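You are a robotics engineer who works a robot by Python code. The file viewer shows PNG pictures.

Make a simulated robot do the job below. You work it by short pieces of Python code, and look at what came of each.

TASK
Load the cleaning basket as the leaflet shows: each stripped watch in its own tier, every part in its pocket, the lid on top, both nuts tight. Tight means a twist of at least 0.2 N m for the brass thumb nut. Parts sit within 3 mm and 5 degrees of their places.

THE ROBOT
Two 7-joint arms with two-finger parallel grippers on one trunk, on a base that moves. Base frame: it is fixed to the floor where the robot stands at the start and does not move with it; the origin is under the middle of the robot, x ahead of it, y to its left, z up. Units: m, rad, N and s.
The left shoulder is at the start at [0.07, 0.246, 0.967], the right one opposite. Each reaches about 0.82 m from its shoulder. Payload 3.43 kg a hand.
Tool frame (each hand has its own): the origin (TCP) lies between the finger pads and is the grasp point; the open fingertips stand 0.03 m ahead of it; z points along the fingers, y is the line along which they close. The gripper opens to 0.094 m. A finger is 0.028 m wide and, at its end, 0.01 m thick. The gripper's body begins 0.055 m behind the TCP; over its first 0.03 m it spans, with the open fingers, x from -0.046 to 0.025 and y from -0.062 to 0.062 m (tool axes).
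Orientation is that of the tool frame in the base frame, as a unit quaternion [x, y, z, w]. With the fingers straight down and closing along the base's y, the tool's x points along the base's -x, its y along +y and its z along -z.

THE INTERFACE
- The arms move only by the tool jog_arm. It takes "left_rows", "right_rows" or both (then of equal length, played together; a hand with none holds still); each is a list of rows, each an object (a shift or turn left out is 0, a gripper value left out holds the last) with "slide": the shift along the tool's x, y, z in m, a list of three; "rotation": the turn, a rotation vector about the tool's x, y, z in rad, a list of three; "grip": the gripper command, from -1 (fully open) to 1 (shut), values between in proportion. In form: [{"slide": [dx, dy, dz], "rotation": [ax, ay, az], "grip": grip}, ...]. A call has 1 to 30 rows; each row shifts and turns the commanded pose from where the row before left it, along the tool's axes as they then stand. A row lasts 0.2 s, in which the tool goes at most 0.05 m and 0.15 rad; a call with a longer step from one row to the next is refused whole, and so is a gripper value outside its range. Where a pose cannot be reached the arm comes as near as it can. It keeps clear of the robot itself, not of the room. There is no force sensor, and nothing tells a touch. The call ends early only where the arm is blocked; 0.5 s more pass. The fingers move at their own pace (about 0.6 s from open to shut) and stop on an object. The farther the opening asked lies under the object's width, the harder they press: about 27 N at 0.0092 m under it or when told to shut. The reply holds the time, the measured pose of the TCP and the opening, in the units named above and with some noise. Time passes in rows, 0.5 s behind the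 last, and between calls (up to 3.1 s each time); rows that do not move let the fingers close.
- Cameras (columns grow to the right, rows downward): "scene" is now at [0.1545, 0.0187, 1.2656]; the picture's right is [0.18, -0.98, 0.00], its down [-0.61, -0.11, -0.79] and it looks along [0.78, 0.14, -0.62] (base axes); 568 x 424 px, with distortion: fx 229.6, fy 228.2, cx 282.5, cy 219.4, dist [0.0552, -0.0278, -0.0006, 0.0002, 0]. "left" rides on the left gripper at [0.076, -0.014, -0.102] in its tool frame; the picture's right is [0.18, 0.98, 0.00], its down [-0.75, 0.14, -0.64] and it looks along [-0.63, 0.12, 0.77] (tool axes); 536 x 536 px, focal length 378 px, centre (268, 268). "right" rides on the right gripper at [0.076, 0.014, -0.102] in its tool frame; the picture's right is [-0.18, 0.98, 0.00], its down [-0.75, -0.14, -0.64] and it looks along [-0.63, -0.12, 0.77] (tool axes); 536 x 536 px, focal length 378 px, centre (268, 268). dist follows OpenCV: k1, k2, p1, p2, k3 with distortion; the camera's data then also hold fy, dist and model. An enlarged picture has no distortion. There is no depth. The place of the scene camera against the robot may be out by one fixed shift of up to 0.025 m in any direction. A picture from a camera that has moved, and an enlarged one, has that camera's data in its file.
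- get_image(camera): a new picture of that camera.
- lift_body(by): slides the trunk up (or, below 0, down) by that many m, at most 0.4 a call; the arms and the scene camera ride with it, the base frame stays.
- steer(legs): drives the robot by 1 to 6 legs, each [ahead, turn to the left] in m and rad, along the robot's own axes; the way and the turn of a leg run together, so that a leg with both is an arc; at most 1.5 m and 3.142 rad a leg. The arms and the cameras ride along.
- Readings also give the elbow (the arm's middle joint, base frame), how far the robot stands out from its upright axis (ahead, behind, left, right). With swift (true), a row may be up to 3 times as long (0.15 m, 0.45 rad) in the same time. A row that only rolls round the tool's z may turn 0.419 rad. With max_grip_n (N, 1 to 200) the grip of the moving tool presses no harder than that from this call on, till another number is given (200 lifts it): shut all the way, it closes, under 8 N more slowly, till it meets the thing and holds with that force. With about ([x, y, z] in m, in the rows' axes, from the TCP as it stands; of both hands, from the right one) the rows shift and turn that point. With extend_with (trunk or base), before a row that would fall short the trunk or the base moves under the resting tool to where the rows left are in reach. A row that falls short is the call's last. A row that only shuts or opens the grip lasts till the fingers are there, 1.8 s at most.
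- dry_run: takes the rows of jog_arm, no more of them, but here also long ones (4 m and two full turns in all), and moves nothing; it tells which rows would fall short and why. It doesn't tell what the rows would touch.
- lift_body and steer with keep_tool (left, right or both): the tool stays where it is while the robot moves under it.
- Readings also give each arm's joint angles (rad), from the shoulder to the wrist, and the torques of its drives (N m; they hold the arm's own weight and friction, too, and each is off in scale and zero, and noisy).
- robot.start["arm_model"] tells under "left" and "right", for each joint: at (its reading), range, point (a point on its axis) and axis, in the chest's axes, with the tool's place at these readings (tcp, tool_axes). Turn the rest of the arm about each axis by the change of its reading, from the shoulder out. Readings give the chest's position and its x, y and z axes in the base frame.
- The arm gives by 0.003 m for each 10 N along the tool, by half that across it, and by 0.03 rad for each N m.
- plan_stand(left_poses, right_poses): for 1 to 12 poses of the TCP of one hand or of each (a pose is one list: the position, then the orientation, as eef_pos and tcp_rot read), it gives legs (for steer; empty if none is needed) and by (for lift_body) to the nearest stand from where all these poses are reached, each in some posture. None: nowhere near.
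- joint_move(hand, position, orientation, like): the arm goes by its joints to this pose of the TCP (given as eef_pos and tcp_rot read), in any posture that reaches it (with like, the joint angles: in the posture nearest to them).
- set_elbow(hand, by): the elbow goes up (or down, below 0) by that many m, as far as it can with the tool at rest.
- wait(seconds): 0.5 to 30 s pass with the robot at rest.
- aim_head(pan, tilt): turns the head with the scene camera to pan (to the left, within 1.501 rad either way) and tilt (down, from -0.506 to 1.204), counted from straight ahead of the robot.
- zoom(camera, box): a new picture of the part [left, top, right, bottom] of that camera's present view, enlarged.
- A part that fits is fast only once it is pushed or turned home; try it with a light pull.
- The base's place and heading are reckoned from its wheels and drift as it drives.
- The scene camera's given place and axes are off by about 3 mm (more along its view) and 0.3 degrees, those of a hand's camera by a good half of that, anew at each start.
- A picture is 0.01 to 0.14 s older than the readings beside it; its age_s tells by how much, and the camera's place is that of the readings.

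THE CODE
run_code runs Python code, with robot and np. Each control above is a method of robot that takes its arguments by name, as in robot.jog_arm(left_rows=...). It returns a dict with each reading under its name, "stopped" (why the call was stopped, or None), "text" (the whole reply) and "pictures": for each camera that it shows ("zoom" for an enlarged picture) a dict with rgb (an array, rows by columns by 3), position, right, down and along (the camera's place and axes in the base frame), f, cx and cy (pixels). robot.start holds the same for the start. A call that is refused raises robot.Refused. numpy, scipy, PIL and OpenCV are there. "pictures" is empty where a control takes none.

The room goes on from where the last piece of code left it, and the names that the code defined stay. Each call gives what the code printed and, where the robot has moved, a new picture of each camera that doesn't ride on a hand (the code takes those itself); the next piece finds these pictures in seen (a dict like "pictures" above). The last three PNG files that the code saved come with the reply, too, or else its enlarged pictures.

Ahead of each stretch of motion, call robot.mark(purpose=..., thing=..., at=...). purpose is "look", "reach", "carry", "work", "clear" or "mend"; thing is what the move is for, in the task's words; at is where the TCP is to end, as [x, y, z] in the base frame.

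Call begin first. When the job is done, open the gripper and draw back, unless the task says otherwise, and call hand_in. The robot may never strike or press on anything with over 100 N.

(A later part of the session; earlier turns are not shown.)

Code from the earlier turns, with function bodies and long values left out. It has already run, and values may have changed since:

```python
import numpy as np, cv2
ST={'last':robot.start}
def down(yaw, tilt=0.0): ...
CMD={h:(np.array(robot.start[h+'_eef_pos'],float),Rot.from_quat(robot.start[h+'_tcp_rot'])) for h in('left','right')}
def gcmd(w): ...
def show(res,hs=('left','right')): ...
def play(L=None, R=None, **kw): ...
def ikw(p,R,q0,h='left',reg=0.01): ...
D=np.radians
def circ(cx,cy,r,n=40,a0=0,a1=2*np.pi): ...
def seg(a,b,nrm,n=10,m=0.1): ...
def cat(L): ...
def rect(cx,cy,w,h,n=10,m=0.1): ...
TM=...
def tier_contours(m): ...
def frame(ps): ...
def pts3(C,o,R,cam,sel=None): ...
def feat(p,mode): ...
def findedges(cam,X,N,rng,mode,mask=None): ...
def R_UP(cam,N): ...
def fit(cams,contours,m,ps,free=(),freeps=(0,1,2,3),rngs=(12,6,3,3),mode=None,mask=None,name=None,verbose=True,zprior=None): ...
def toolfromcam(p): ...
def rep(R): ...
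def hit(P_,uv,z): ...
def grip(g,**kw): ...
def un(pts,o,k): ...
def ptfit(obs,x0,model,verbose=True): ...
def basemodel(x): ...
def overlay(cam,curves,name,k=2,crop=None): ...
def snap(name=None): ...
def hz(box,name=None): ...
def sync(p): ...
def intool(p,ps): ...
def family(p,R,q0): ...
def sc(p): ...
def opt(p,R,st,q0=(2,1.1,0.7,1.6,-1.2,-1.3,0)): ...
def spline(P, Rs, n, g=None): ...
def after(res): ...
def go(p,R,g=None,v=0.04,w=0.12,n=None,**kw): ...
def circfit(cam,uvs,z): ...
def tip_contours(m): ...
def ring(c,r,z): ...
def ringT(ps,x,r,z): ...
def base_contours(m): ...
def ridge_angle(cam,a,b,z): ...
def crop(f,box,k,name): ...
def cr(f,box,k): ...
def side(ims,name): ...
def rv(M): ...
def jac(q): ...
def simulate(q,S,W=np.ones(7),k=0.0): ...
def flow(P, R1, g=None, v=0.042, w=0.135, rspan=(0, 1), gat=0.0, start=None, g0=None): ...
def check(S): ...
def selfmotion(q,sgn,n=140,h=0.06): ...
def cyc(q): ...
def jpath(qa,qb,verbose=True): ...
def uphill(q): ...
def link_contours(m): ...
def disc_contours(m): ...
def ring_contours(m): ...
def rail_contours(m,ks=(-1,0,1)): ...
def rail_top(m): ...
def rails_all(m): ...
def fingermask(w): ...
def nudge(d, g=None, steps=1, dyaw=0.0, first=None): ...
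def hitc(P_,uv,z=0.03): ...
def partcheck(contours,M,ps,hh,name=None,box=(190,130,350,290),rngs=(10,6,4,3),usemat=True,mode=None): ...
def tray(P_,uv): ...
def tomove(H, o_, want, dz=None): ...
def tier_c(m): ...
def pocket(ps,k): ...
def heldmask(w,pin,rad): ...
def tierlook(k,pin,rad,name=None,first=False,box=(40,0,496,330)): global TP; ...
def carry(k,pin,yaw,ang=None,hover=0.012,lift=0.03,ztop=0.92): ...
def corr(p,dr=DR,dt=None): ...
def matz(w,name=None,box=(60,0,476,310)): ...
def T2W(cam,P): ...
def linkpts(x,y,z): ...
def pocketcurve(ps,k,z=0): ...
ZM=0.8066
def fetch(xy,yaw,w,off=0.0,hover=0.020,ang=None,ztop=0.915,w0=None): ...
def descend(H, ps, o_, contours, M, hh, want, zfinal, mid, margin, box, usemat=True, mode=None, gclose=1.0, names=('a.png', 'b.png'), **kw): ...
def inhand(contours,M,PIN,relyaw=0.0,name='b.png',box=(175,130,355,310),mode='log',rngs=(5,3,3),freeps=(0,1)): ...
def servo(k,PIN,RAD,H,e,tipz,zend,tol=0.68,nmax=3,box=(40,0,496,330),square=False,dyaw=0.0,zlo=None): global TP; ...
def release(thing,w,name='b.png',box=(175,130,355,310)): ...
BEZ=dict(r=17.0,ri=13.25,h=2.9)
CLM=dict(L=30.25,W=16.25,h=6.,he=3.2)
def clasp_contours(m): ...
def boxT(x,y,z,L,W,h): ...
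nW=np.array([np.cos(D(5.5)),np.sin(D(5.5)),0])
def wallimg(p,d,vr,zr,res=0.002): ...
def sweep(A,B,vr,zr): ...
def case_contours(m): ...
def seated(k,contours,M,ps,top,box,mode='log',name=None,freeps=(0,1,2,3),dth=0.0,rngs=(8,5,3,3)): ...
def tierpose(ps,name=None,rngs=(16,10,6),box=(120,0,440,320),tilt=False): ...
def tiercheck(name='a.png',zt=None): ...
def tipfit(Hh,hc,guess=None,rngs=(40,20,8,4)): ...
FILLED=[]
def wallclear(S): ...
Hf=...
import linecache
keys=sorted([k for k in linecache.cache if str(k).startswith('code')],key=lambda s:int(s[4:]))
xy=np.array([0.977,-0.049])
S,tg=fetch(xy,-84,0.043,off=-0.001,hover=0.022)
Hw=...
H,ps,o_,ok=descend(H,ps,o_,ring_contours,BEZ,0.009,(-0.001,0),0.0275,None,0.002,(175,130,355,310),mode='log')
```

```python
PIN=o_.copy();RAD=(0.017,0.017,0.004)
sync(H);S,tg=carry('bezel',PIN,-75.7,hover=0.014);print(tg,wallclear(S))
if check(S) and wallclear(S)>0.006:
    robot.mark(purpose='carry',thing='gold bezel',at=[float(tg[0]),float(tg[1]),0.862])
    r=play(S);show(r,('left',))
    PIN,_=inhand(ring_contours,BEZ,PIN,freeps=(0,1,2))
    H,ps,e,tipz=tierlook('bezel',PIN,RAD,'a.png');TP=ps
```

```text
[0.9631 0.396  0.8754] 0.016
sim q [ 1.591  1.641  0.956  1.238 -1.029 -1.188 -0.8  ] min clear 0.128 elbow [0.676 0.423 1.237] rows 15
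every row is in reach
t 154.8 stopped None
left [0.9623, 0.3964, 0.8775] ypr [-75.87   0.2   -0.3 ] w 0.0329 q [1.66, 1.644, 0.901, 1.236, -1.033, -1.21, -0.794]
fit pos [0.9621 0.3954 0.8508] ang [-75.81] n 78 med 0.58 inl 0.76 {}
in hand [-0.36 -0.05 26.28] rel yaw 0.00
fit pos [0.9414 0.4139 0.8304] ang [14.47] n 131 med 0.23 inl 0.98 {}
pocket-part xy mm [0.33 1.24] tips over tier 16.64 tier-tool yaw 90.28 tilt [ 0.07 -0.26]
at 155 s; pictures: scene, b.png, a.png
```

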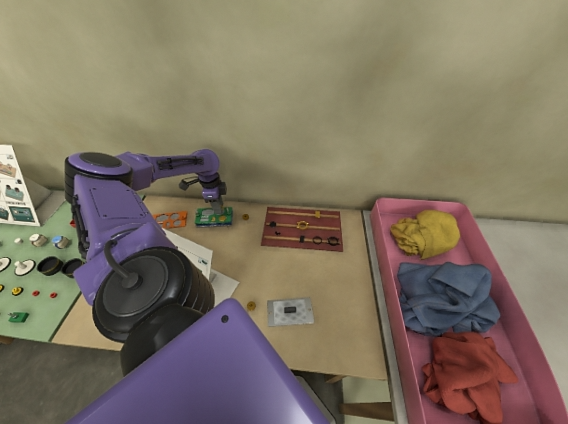

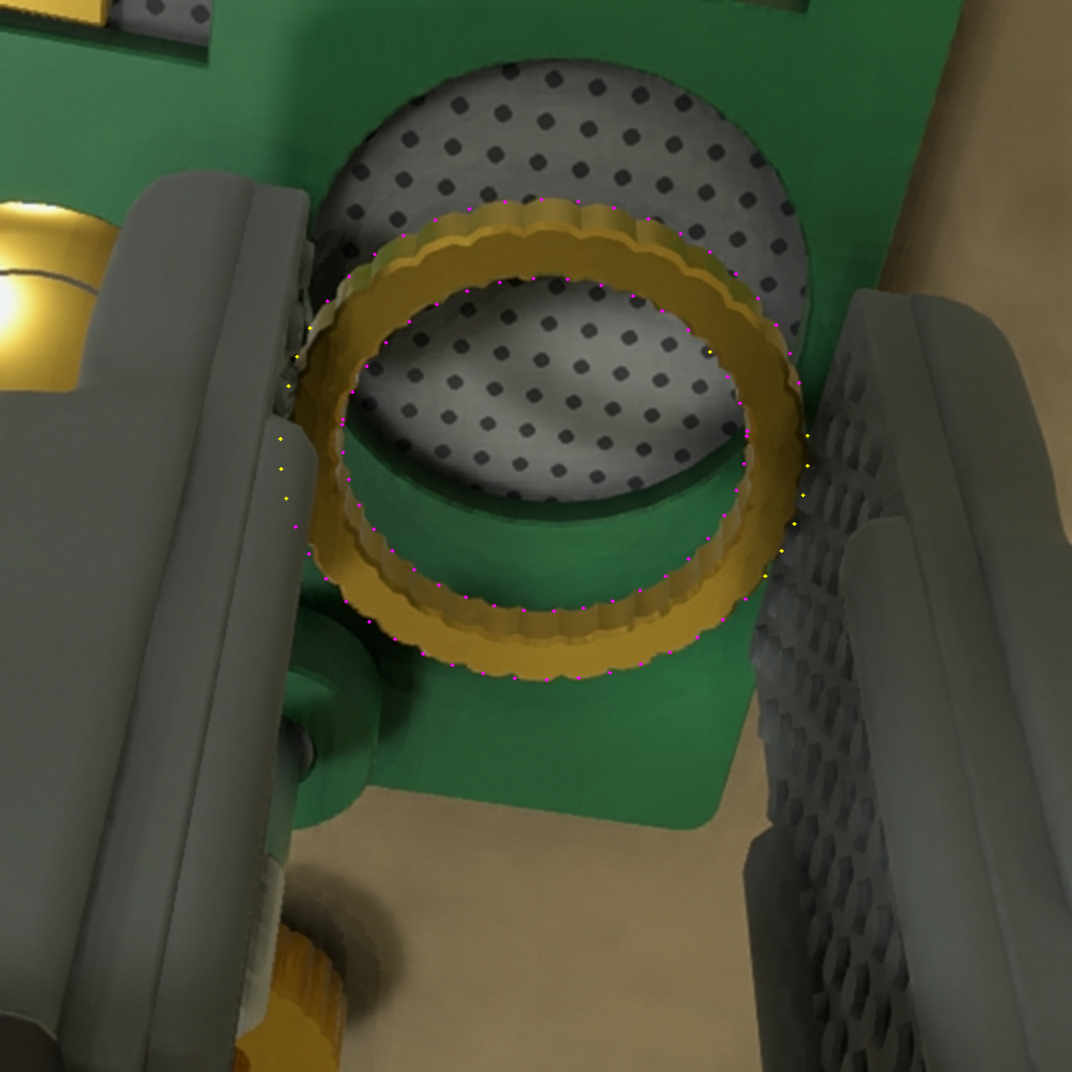

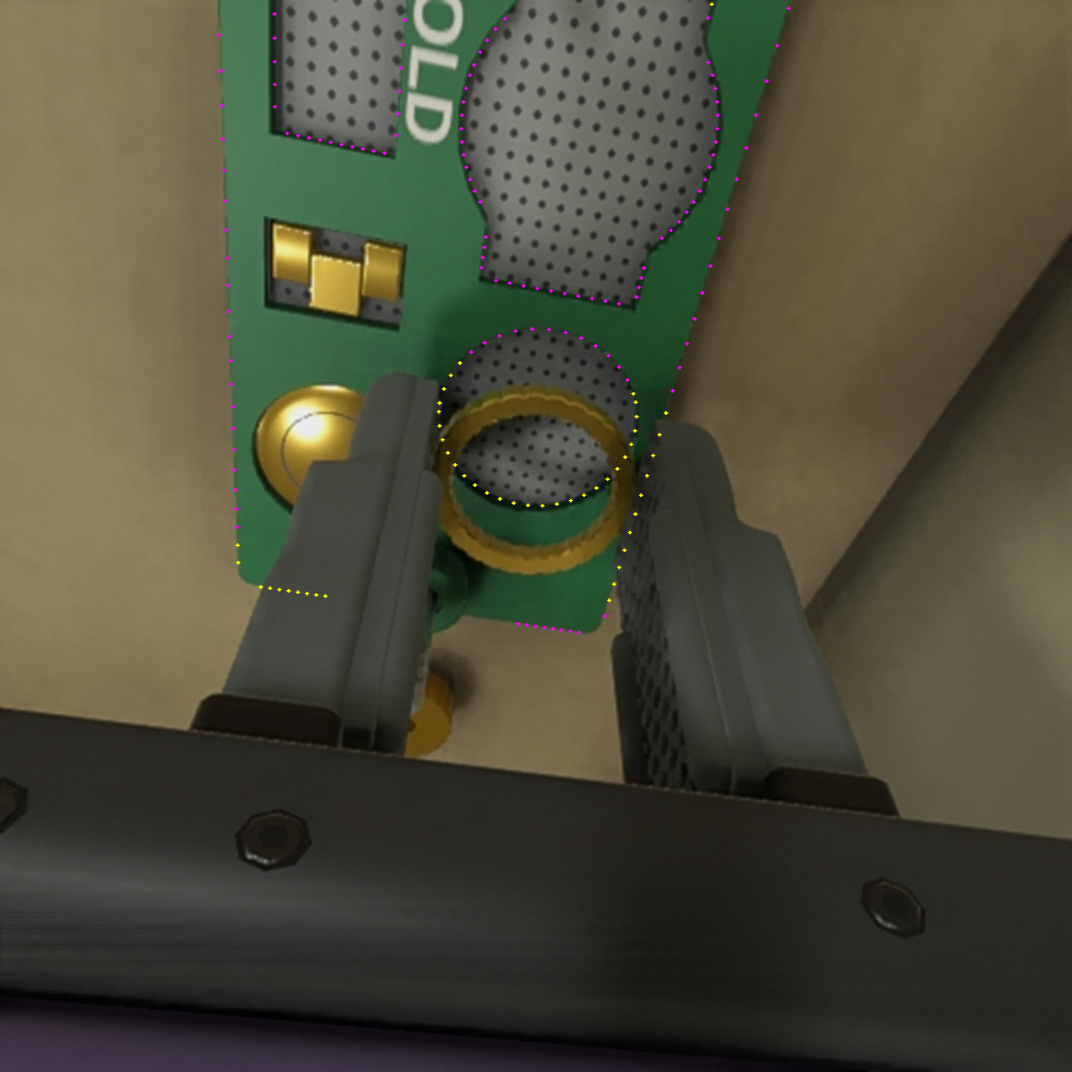

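```python
PIN,_=inhand(ring_contours,BEZ,np.array([-0.001,0.0001,0.0273]),name=None)
H,ps,e,tipz=tierlook('bezel',PIN,RAD)
H,ps,e,tipz,ok=servo('bezel',PIN,RAD,H,e,tipz,0.0016);print(ok)
Hf=hz((175,130,355,310));overlay(Hf,[pocketcurve(ps,'bezel')],'a.png')
if ok: Hf=release('gold bezel',0.040)
```

```text
fit pos [0.9624 0.3949 0.8498] ang [-75.81] n 76 med 0.89 inl 0.53 {}
in hand [-0.9   0.11 27.3 ] rel yaw 0.00
fit pos [0.9414 0.4139 0.8304] ang [14.47] n 131 med 0.20 inl 0.98 {}
pocket-part xy mm [0.05 1.72] tips over tier 16.63 tier-tool yaw 90.28 tilt [ 0.07 -0.26]
t 155.6 stopped None
left [0.9645, 0.3973, 0.8626] ypr [-75.87   0.2   -0.3 ] w 0.0329 q [1.632, 1.597, 0.853, 1.194, -0.986, -1.141, -0.841]
 torq [4.53, -1.21, 7.3, -3.36, -0.02, 0.03, -0.01]
fit pos [0.942  0.4146 0.8308] ang [14.57] n 129 med 0.27 inl 0.95 {}
pocket-part xy mm [-1.19  1.14] tips over tier 1.81 tier-tool yaw 90.28 tilt [-0.   -0.28]
t 156.1 stopped None
left [0.9632, 0.3977, 0.8623] ypr [-75.87   0.2   -0.3 ] w 0.0329 q [1.632, 1.602, 0.852, 1.197, -0.99, -1.14, -0.841]
 torq [5.08, -0.67, 7.82, -2.64, -0.04, -0.02, -0.04]
fit pos [0.9413 0.4142 0.8309] ang [14.63] n 126 med 0.25 inl 0.94 {}
pocket-part xy mm [-0.08  0.35] tips over tier 1.14 tier-tool yaw 90.33 tilt [ 0.12 -0.33]
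in tool [0.35 0.03 3.84]
True
t 156.6 stopped None
left [0.9632, 0.3978, 0.8622] ypr [-75.87   0.2   -0.3 ] w 0.0398 q [1.632, 1.6, 0.852, 1.196, -0.988, -1.138, -0.845]
at 157 s; pictures: scene, a.png, b.png
```

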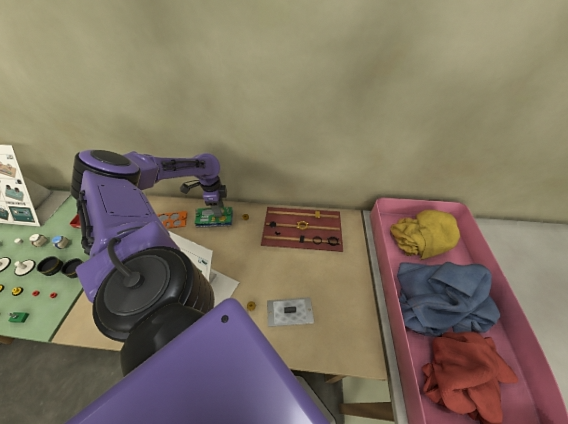

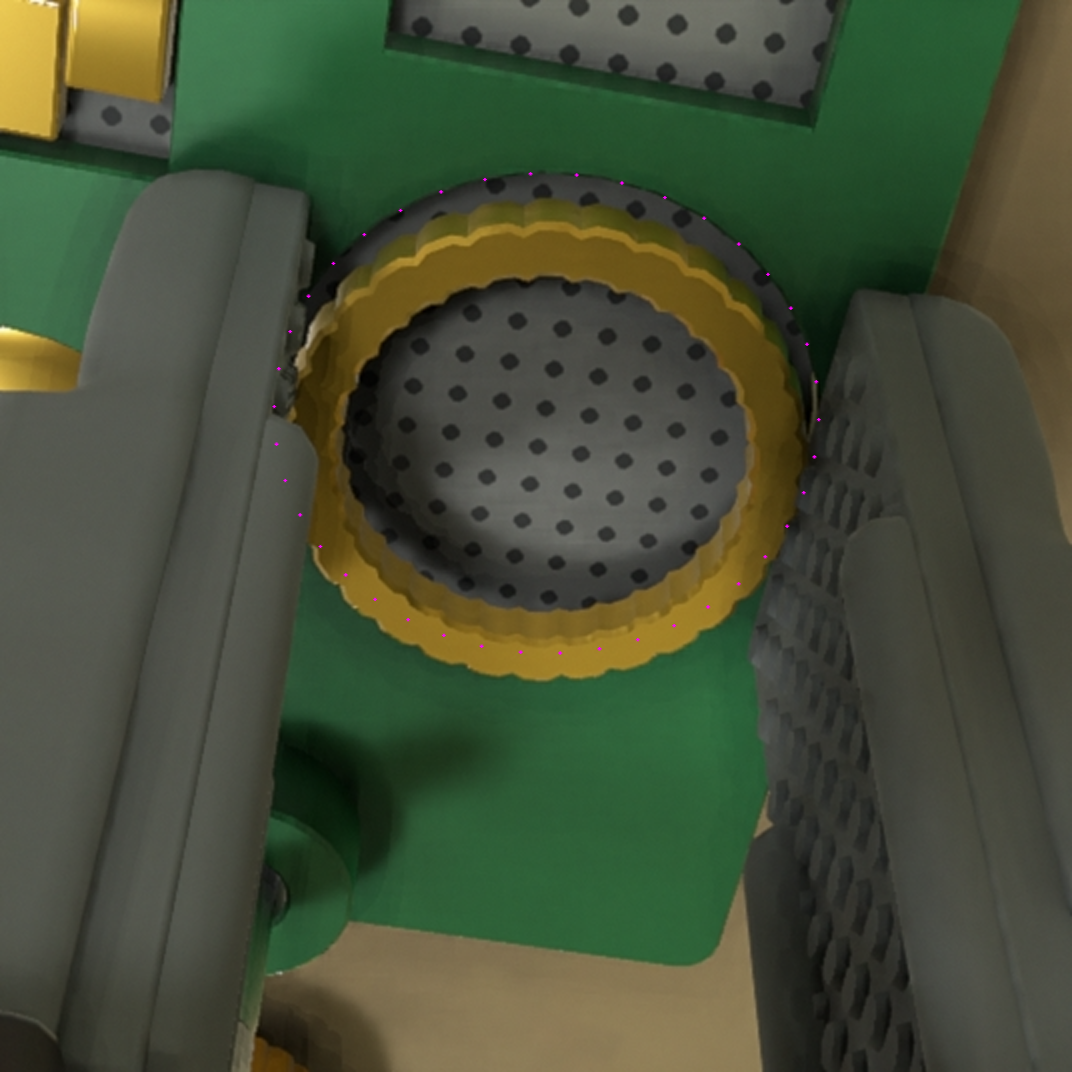

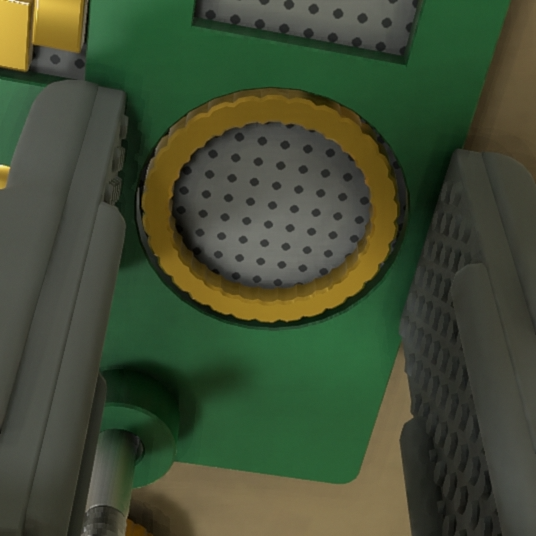

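```python
FILLED.append('bezel')
print(TM)
print([j['range'] for j in robot.start['arm_model']['left']['joints']] if 'joints' in robot.start['arm_model']['left'] else robot.start['arm_model']['left'])
psc,m=fit([Hw],clasp_contours,CLM,np.r_[1.0335,0.0148,0.818,D(95)],freeps=(0,1,3),rngs=(10,6,4,3),name='a.png')
```

```text
{'L': 136.0, 'W': 76.0, 'th': 5.2, 'dp': 2.3, 'cx': -25, 'cy': 15, 'cr': 19, 'cw': 47, 'ch': 26, 'bx': 22, 'by': 16, 'br': 18, 'kx': 36, 'ky': -19.5, 'kr': 15, 'sx': -33, 'sy': -22, 'sw': 32, 'sh': 18, 'lx': 2, 'ly': -21, 'lw': 14, 'lh': 22, 'hx': 59, 'bh': 8.4, 'bor': 8.0, 'h1': 5.0, 'h2': 3.5}
{'at': [2.96008, -0.03979, -0.34592, 1.52123, 0.64333, -1.76121, 0.19914], 'range': [[-1.15192, 2.96706], [-0.40143, 2.56563], [-2.56563, 2.56563], [0.03491, 2.51327], [-2.86234, 2.86234], [-2.86234, 2.86234], [-3.00197, 3.00197]], 'point': [[0.0699, 0.177, 0.0001], [0.0699, 0.2462, 0.0001], [0.0856, 0.2428, 0.0855], [0.1496, 0.2448, 0.28], [0.2537, 0.2791, 0.2978], [0.4665, 0.3556, 0.2734], [0.4665, 0.3556, 0.2184]], 'axis': [[0.0, -1.0, -0.0001], [-0.9836, 0.0, 0.1804], [-0.1803, 0.0398, -0.9828], [-0.3268, 0.94, 0.098], [-0.9355, -0.3365, 0.1076], [-0.1718, -0.8489, 0.4999], [-0.0006, -0.0002, 1.0]], 'slides': [False, False, False, False, False, False, False], 'tcp': [0.4666, 0.3557, 0.0834], 'tool_axes': [[-1.0, 0.0002, -0.0006], [0.0002, 1.0, 0.0002], [0.0006, 0.0002, -1.0]]}
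fit pos [1.0309 0.0143 0.818 ] ang [97.03] n 59 med 0.38 inl 0.75 {}
at 157 s; pictures: a.png
```

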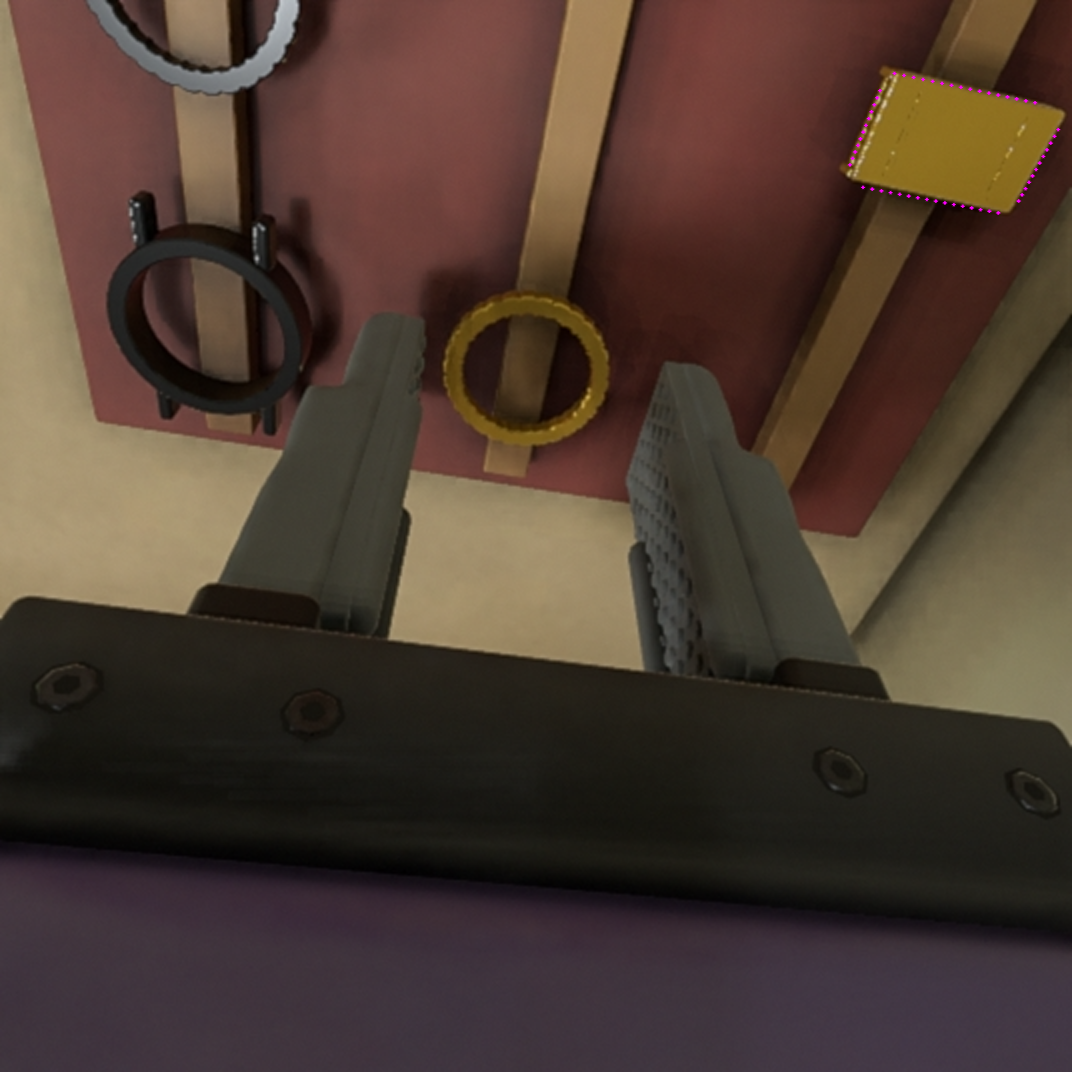

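```python
xy=psc[:2].copy()
sync(Hf);S,tg=fetch(xy,7.0,0.026,off=-0.002,hover=0.025)
def fetch2(xy,yaw,w,off=0.0,hover=0.020,ang=None,ztop=0.915,rspan=(0.16,0.75)):
    p0,Ra=CMD['left'];R1=down(D(yaw));tg=np.r_[xy,ZM+0.03+hover]-R1.apply([off,0,0])
    dv=(tg-p0)*[1,1,0];dv/=np.linalg.norm(dv);mid=(p0+tg)/2;mid[2]=ztop;mid[0]=min(mid[0],0.965)
    S=flow([np.r_[p0[:2],max(p0[2]+0.02,ztop-0.02)],np.r_[(p0+dv*0.025)[:2],ztop],mid,np.r_[(tg-dv*0.035-nW*0.008)[:2],tg[2]+0.03],tg+[0,0,0.008],tg],R1 if ang is None else (R1,D(ang)),g=gcmd(w),rspan=rspan,gat=0.22)
    return S,tg
print(wallclear(S));S,tg=fetch2(xy,7.0,0.026,off=-0.002,hover=0.025);print(tg,wallclear(S))
if check(S) and wallclear(S)>0.007:
    robot.mark(purpose='reach',thing='gold clasp',at=[float(tg[0]),float(tg[1]),0.8445])
    r=play(S);show(r,('left',))
    H,ps,o_=partcheck(clasp_contours,CLM,np.r_[xy,ZM+0.012,D(97)],0.012,'a.png',box=(180,100,360,280),rngs=(16,10,6,3))
    Hw=snap('b.png')
```

```text
0.0078
[1.029  0.0141 0.8616] 0.0078
sim q [ 1.41   0.692  1.08   0.782 -0.863 -1.261  1.161] min clear 0.128 elbow [0.781 0.183 1.203] rows 18
every row is in reach
t 160.7 stopped None
left [1.0284, 0.0139, 0.8627] ypr [ 6.99 -0.14  0.45] w 0.0257 q [1.395, 0.698, 1.127, 0.782, -0.902, -1.283, 1.18]
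fit pos [0.9651 0.069  0.8114] ang [5.8] n 200 med 0.25 inl 0.98 {}
fit pos [1.0342 0.0146 0.8174] ang [95.62] n 53 med 0.50 inl 0.66 {}
in tool mm [-4.31 -0.47 43.38] rel yaw 88.53 tool [1.0297 0.0142 0.8608] [ 7.09 -0.23  0.43]
at 161 s; pictures: scene, a.png, b.png
```

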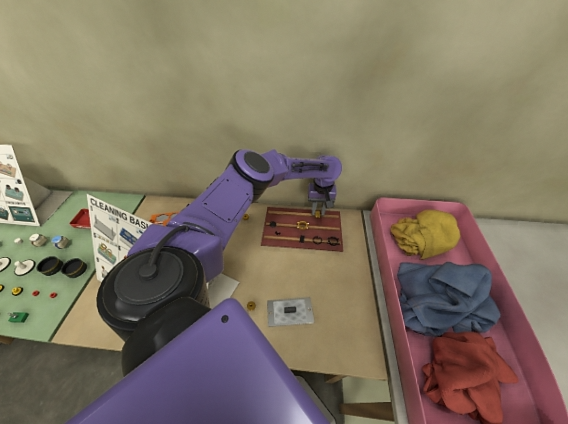

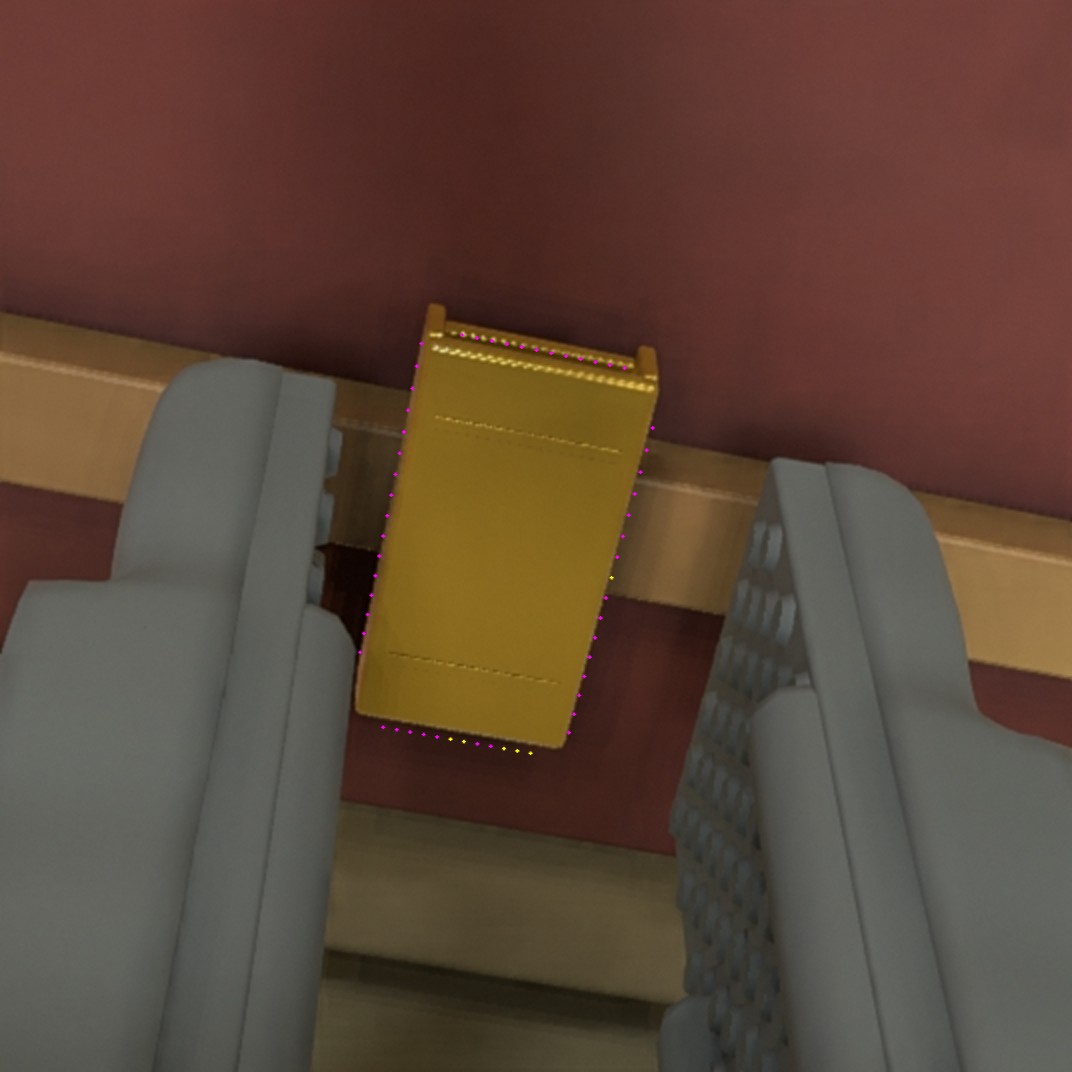

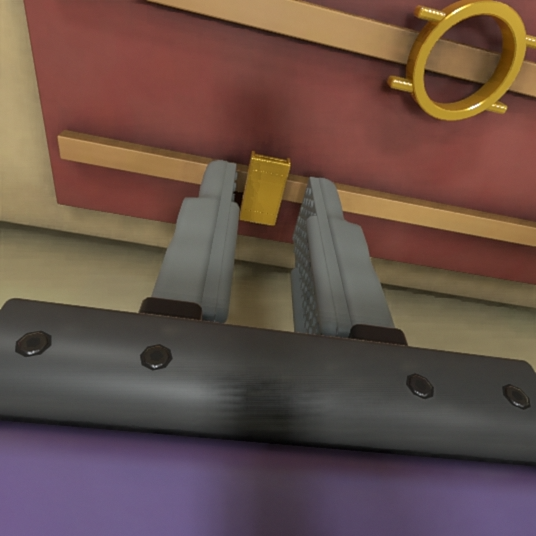

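```python
H,ps,o_=partcheck(clasp_contours,CLM,ps+np.r_[-0.0012,0,0,0],0.012,None,box=(180,100,360,280),rngs=(4,3,3))
H,ps,o_,ok=descend(H,ps,o_,clasp_contours,CLM,0.012,(-0.002,0),0.0258,None,0.002,(175,130,355,310));print(ok,ST['last']['left_width'])
```

```text
fit pos [0.9651 0.069  0.8114] ang [5.79] n 200 med 0.24 inl 0.97 {}
fit pos [1.0331 0.0144 0.8174] ang [95.82] n 59 med 0.31 inl 0.64 {}
in tool mm [-3.24 -0.46 43.39] rel yaw 88.73 tool [1.0297 0.0142 0.8608] [ 7.09 -0.23  0.43]
t 161.9 stopped None
left [1.0313, 0.0142, 0.8429] ypr [ 6.88 -0.14  0.45] w 0.0257 q [1.34, 0.646, 1.133, 0.684, -0.88, -1.26, 1.122]
 torq [14.64, 1.52, 5.29, -4.3, 0.09, 0.06, -0.03]
fit pos [0.9651 0.069  0.8125] ang [5.63] n 167 med 0.30 inl 0.95 {}
fit pos [1.0334 0.0137 0.8185] ang [95.64] n 57 med 0.27 inl 0.75 {}
in tool mm [-1.49 -0.27 24.95] rel yaw 88.83 tool [1.0318 0.0136 0.8434] [ 6.81 -0.29  0.52]
t 162.4 stopped None
left [1.0315, 0.014, 0.843] ypr [ 6.88 -0.14  0.45] w 0.0154 q [1.34, 0.646, 1.133, 0.682, -0.88, -1.26, 1.122]
fit pos [0.965  0.069  0.8125] ang [5.66] n 176 med 0.28 inl 0.95 {}
fit pos [1.0341 0.0129 0.8185] ang [97.88] n 21 med 0.15 inl 0.67 {}
in tool mm [-2.03 -1.02 24.98] rel yaw 91.06 tool [1.0319 0.0135 0.8435] [ 6.82 -0.29  0.51]
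True 0.0154
at 162 s; pictures: scene, a.png, b.png
```

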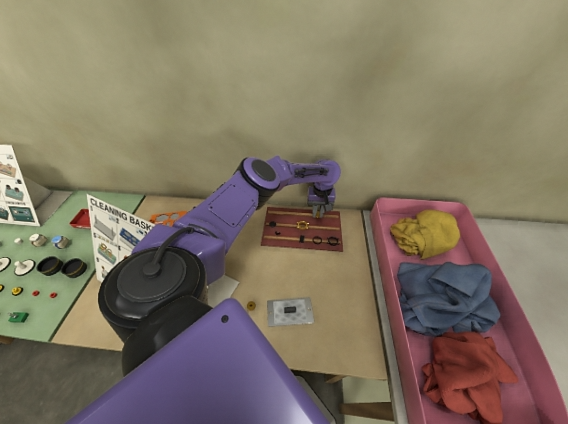

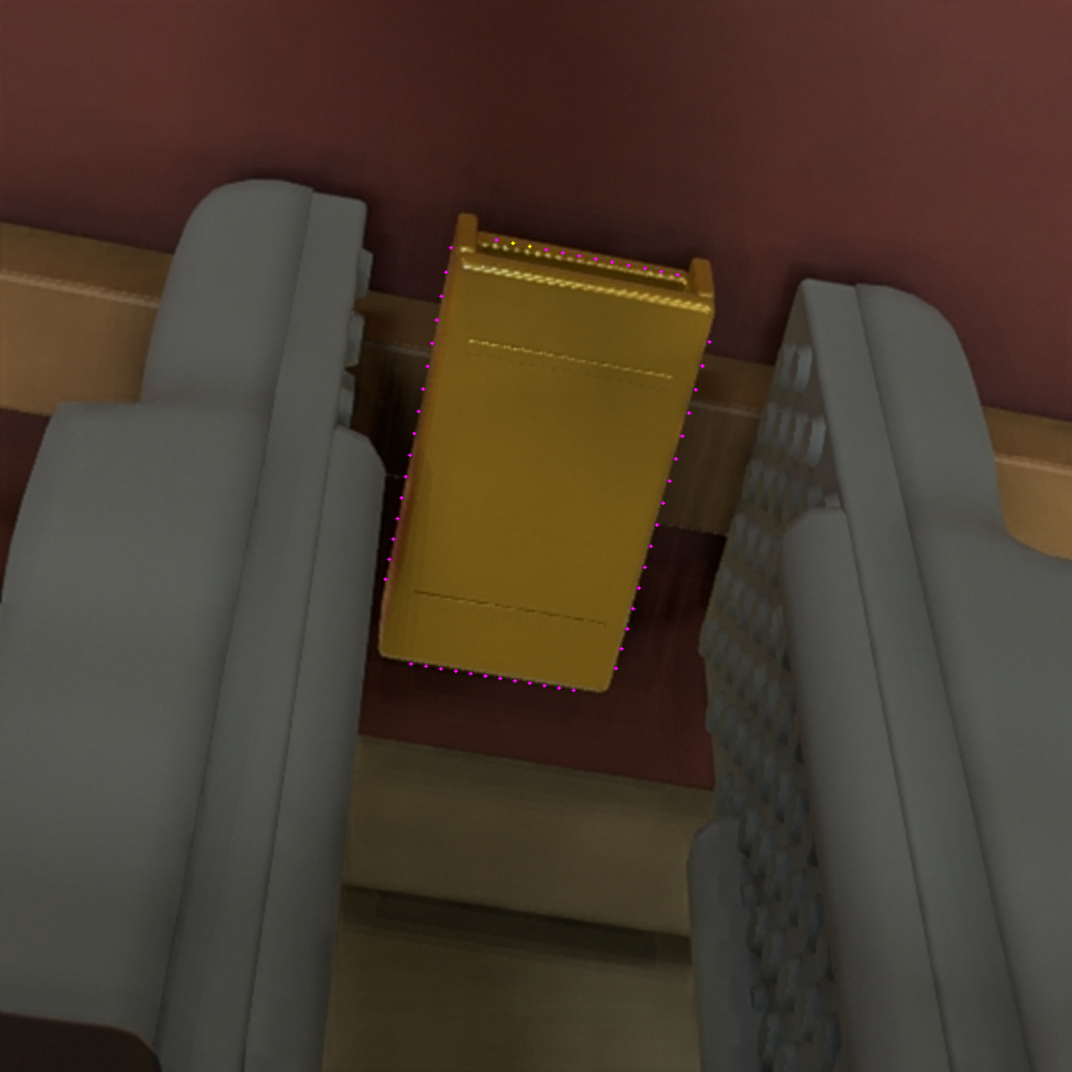

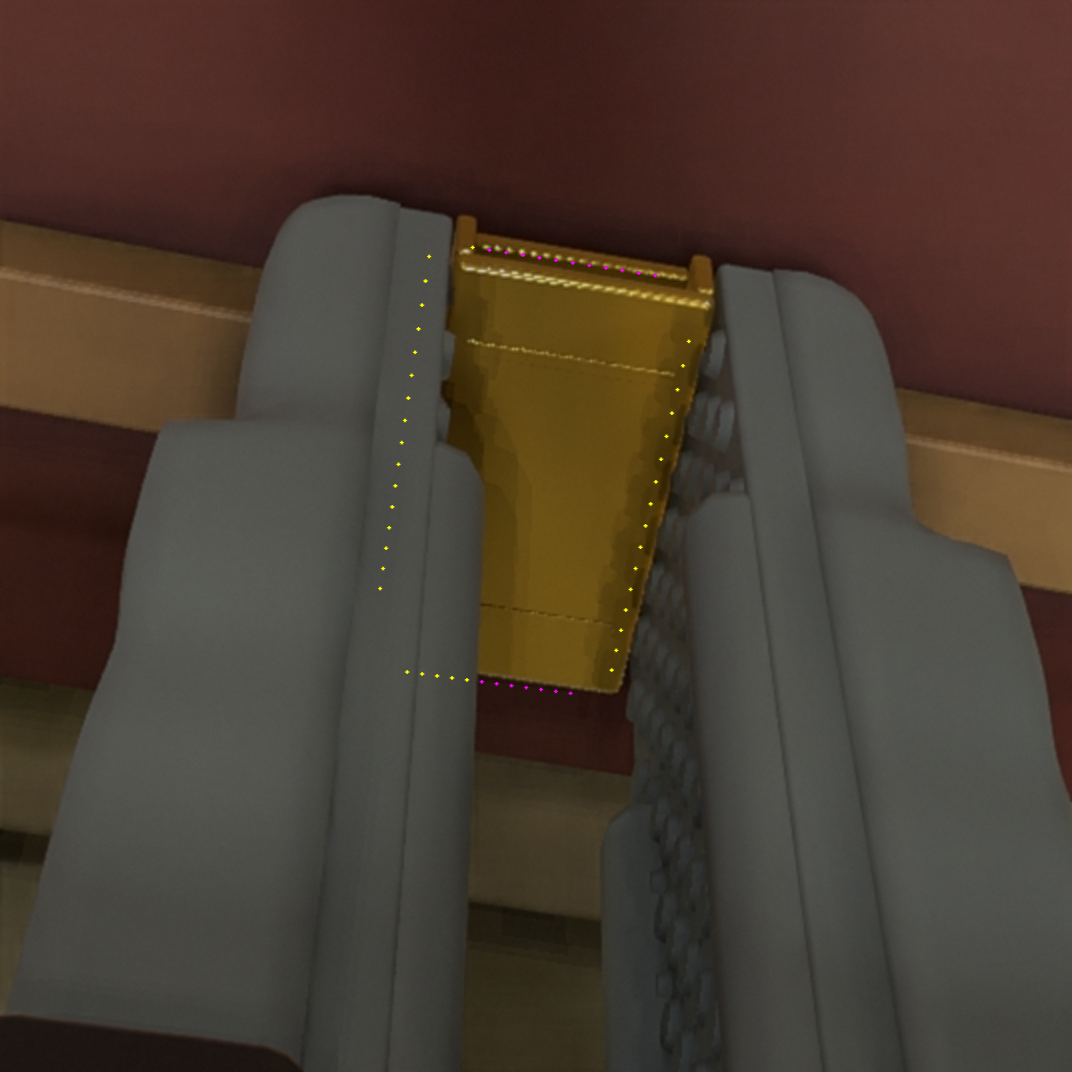

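```python
PIN=np.array([-0.0016,0.0,0.0251]);RAD=(0.015,0.008,0.006)
def carry2(k,pin,yaw,ang=None,hover=0.012,lift=0.02,ztop=0.92,rspan=(0.22,0.82)):
    p0,Ra=CMD['left'];R1=down(D(yaw));tg=pocket(TP,k)-R1.apply([pin[0],pin[1],0]);tg[2]=TP[2]+0.03+hover
    mid=(p0+tg)/2;mid[2]=ztop;mid[0]=min(mid[0],0.96);dv=(tg-p0)*[1,1,0];dv/=np.linalg.norm(dv)
    S=flow([p0+[0,0,lift]-nW*0.001,np.r_[(p0+dv*0.05-nW*0.012)[:2],max(p0[2]+lift+0.02,ztop-0.025)],mid,np.r_[(tg-dv*0.025)[:2],ztop],np.r_[tg[:2],ztop-0.018],tg],R1 if ang is None else (R1,D(ang)),rspan=rspan)
    return S,tg
sync(H);S,tg=carry2('clasp',PIN,-75.6,hover=0.015);print(tg,wallclear(S))
if check(S) and wallclear(S)>0.004:
    robot.mark(purpose='carry',thing='gold clasp',at=[float(tg[0]),float(tg[1]),0.8625])
    r=play(S);show(r,('left',))
    H,ps,e,tipz=tierlook('clasp',PIN,RAD,'a.png');TP=ps
    Hf=hz((175,130,355,310));overlay(Hf,[T2W(Hf,boxT(*PIN*1000,30.1,16.1,6))],'b.png')
```

```text
[0.9113 0.4422 0.8759] 0.0062
sim q [ 1.738  1.894  0.914  1.383 -1.178 -1.262 -0.813] min clear 0.086 elbow [0.616 0.459 1.225] rows 18
every row is in reach
t 166.7 stopped None
left [0.9094, 0.4434, 0.8727] ypr [-75.46  -0.3   -0.2 ] w 0.015 q [1.733, 1.883, 0.892, 1.375, -1.168, -1.232, -0.826]
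fit pos [0.9418 0.4144 0.8332] ang [14.33] n 83 med 0.39 inl 0.76 {}
pocket-part xy mm [3.79 1.15] tips over tier 10.37 tier-tool yaw 89.67 tilt [-0.42 -0.11]
at 167 s; pictures: scene, a.png, b.png
```

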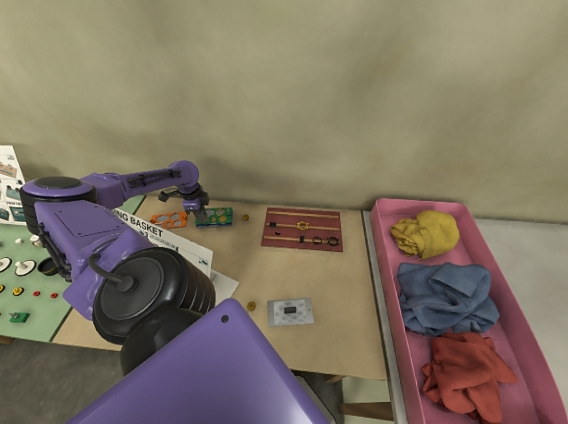

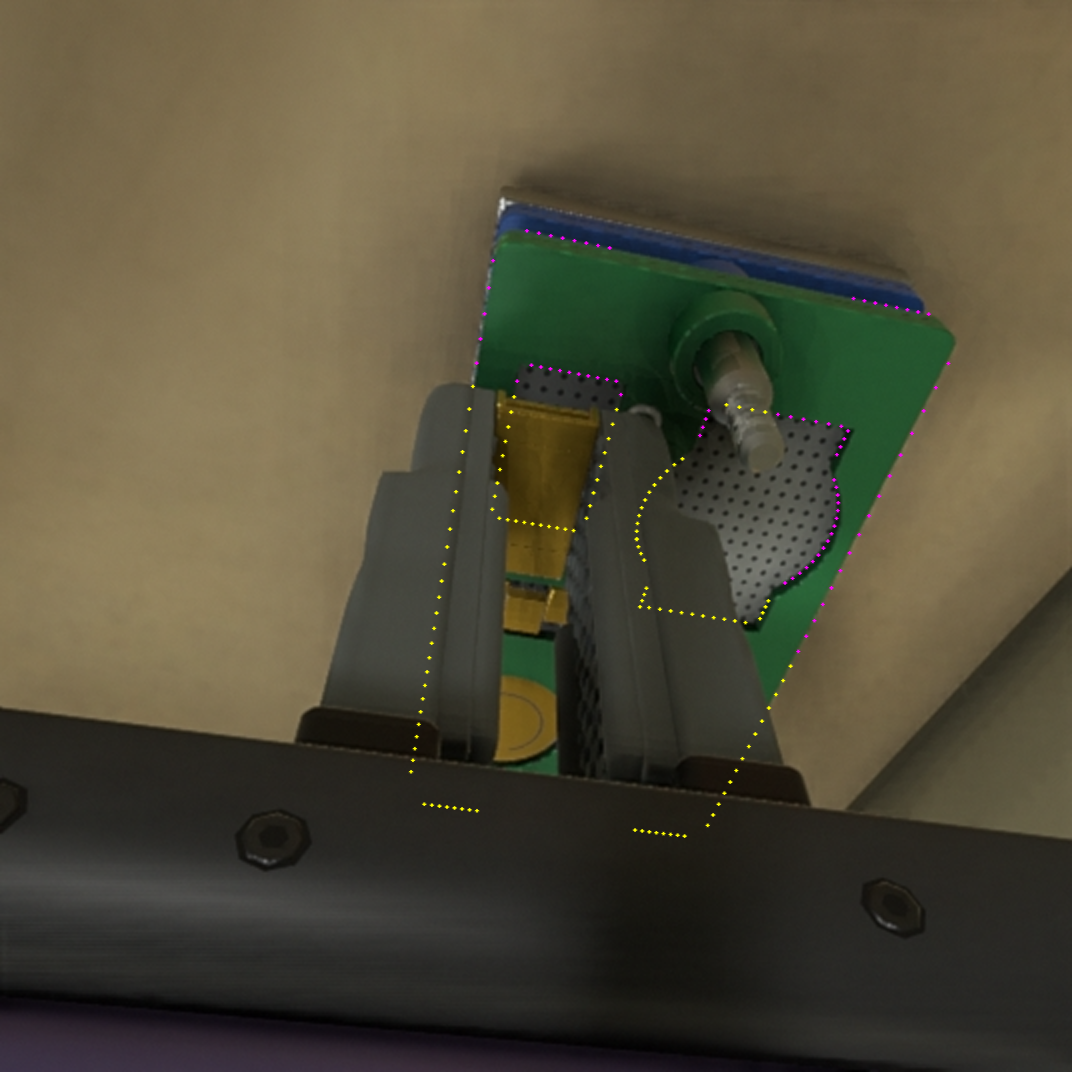

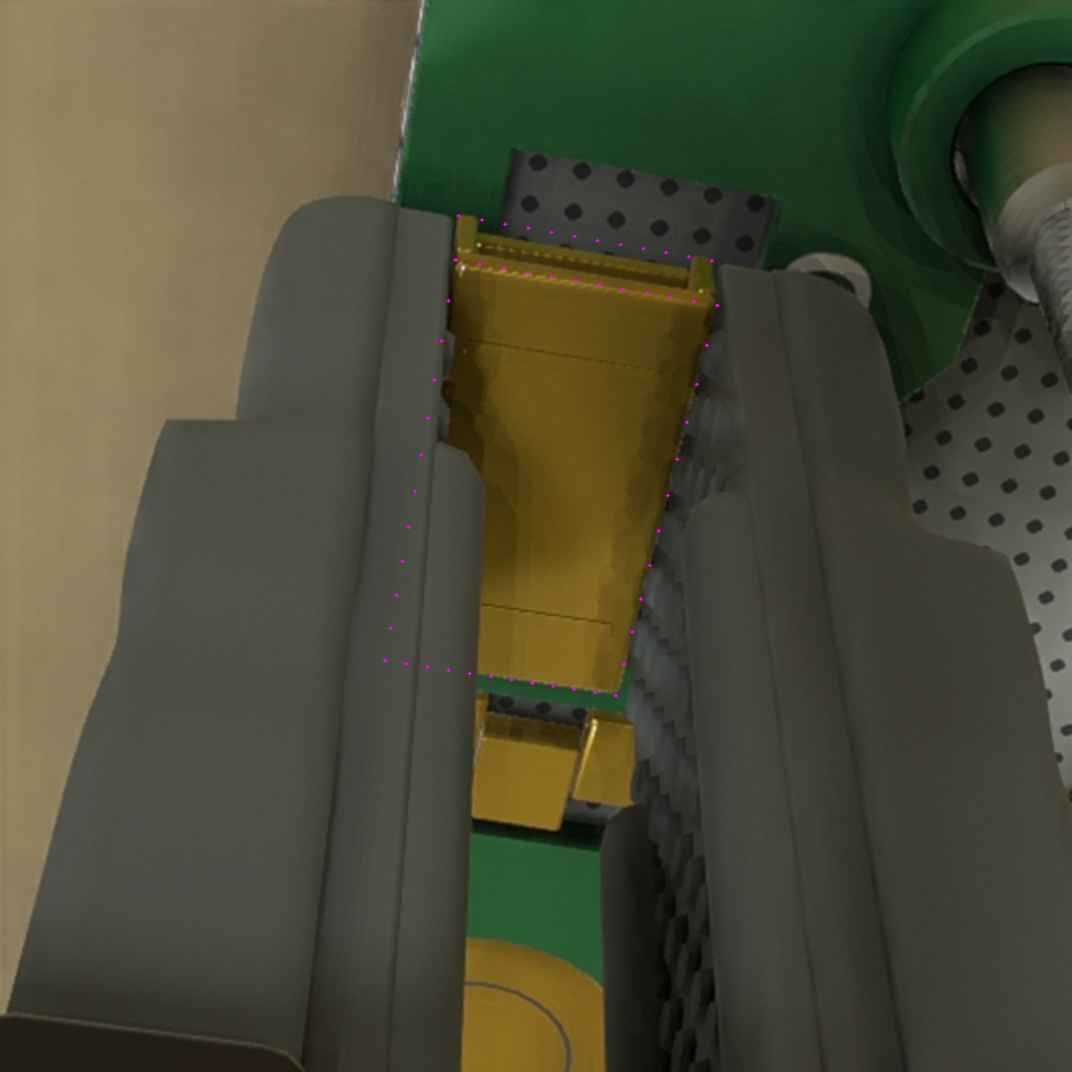

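```python
for i in range(2):
    H=snap();Hz=hz((215,70,475,330));mk=heldmask(0.015,PIN,RAD)
    p2,_=fit([Hz],tier_c,TM,np.r_[TP[:2],0.832,TP[3]],rngs=(8,5,3,2),mask=mk,name='a.png')
    t,R=H['tool'];print(t,(R.inv().apply(pocket(p2,'clasp')-t)*1000).round(2))
```

```text
fit pos [0.9423 0.4141 0.8322] ang [14.56] n 83 med 0.46 inl 0.77 {}
[0.9081 0.4415 0.8735] [-1.85  4.27 41.35]
fit pos [0.9423 0.4141 0.8322] ang [14.56] n 83 med 0.45 inl 0.76 {}
[0.9081 0.4415 0.8735] [-1.84  4.26 41.32]
at 167 s; pictures: a.png
```

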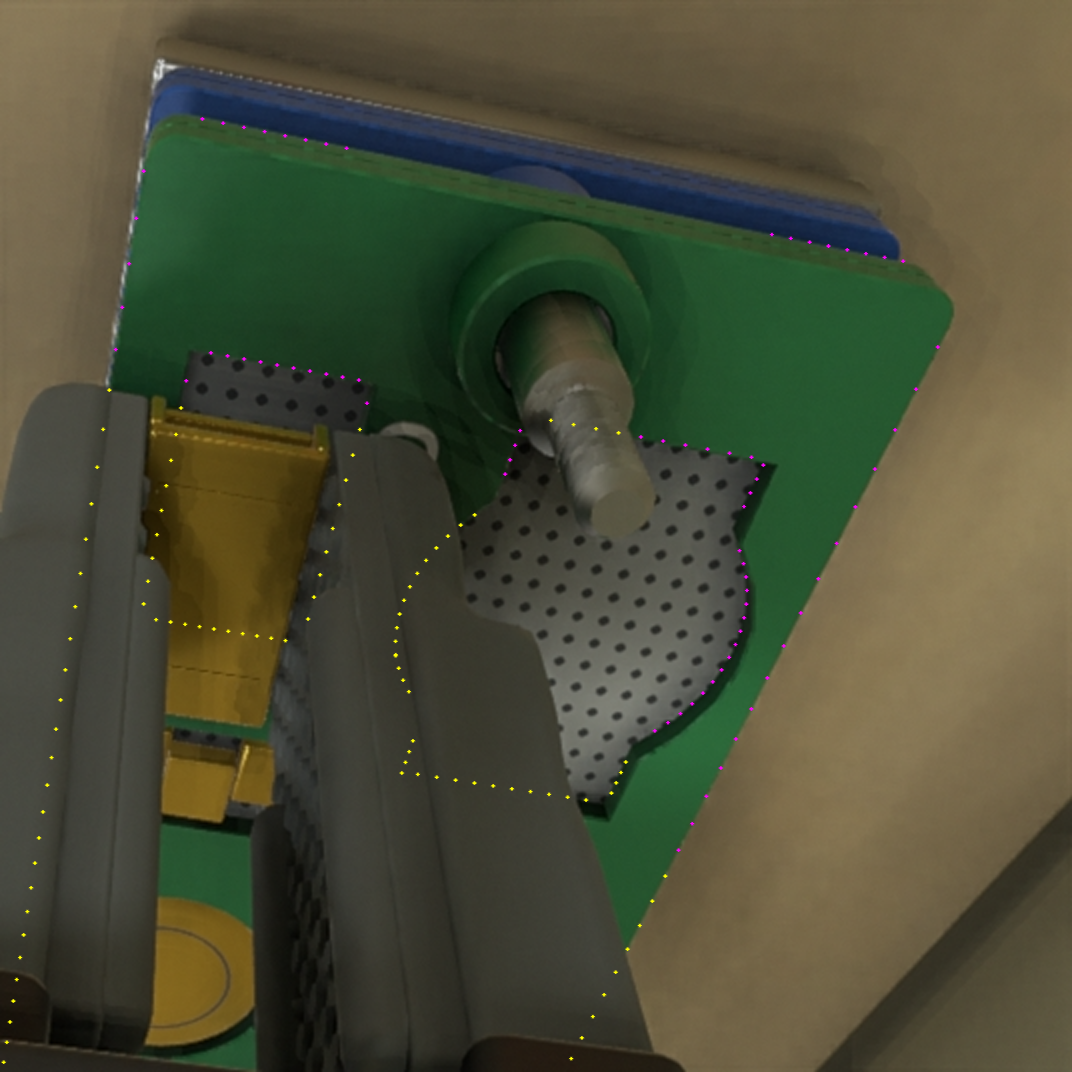

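```python
TP=p2;CB=(200,70,500,370)
H,ps,e,tipz=tierlook('clasp',PIN,RAD,box=CB)
H,ps,e,tipz,ok=servo('clasp',PIN,RAD,H,e,tipz,0.0021,square=True,tol=0.6,box=CB);print(ok)
Hf=hz((175,130,355,310));overlay(Hf,[pocketcurve(ps,'clasp')],'a.png')
if ok: Hf=release('gold clasp',0.021)
```

```text
fit pos [0.9421 0.4142 0.8324] ang [14.43] n 83 med 0.49 inl 0.81 {}
pocket-part xy mm [3.99 0.89] tips over tier 11.10 tier-tool yaw 89.77 tilt [-0.42 -0.11]
t 167.5 stopped None
left [0.9138, 0.4446, 0.8641] ypr [-75.46  -0.3   -0.2 ] w 0.015 q [1.744, 1.847, 0.845, 1.33, -1.14, -1.196, -0.859]
 torq [2.34, -3.68, 8.24, -1.68, -0.07, 0.05, -0.02]
fit pos [0.9422 0.4152 0.8327] ang [14.41] n 70 med 0.41 inl 0.93 {}
pocket-part xy mm [-1.3 -1. ] tips over tier 2.94 tier-tool yaw 89.71 tilt [-0.4  -0.17]
t 168.2 stopped None
left [0.9142, 0.4424, 0.8636] ypr [-75.46  -0.3   -0.2 ] w 0.015 q [1.742, 1.85, 0.846, 1.339, -1.145, -1.194, -0.852]
 torq [1.42, -2.72, 8.72, -1.11, -0.01, 0.01, -0.01]
fit pos [0.9424 0.415  0.8327] ang [14.43] n 77 med 0.50 inl 0.79 {}
pocket-part xy mm [-0.08  0.28] tips over tier 2.59 tier-tool yaw 89.74 tilt [-0.42 -0.03]
in tool [ 0.35 -0.    7.5 ]
True
t 168.7 stopped None
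left [0.914, 0.4426, 0.8634] ypr [-75.3  -0.3  -0.2] w 0.0213 q [1.742, 1.85, 0.845, 1.337, -1.145, -1.192, -0.853]
at 169 s; pictures: scene, a.png, b.png
```

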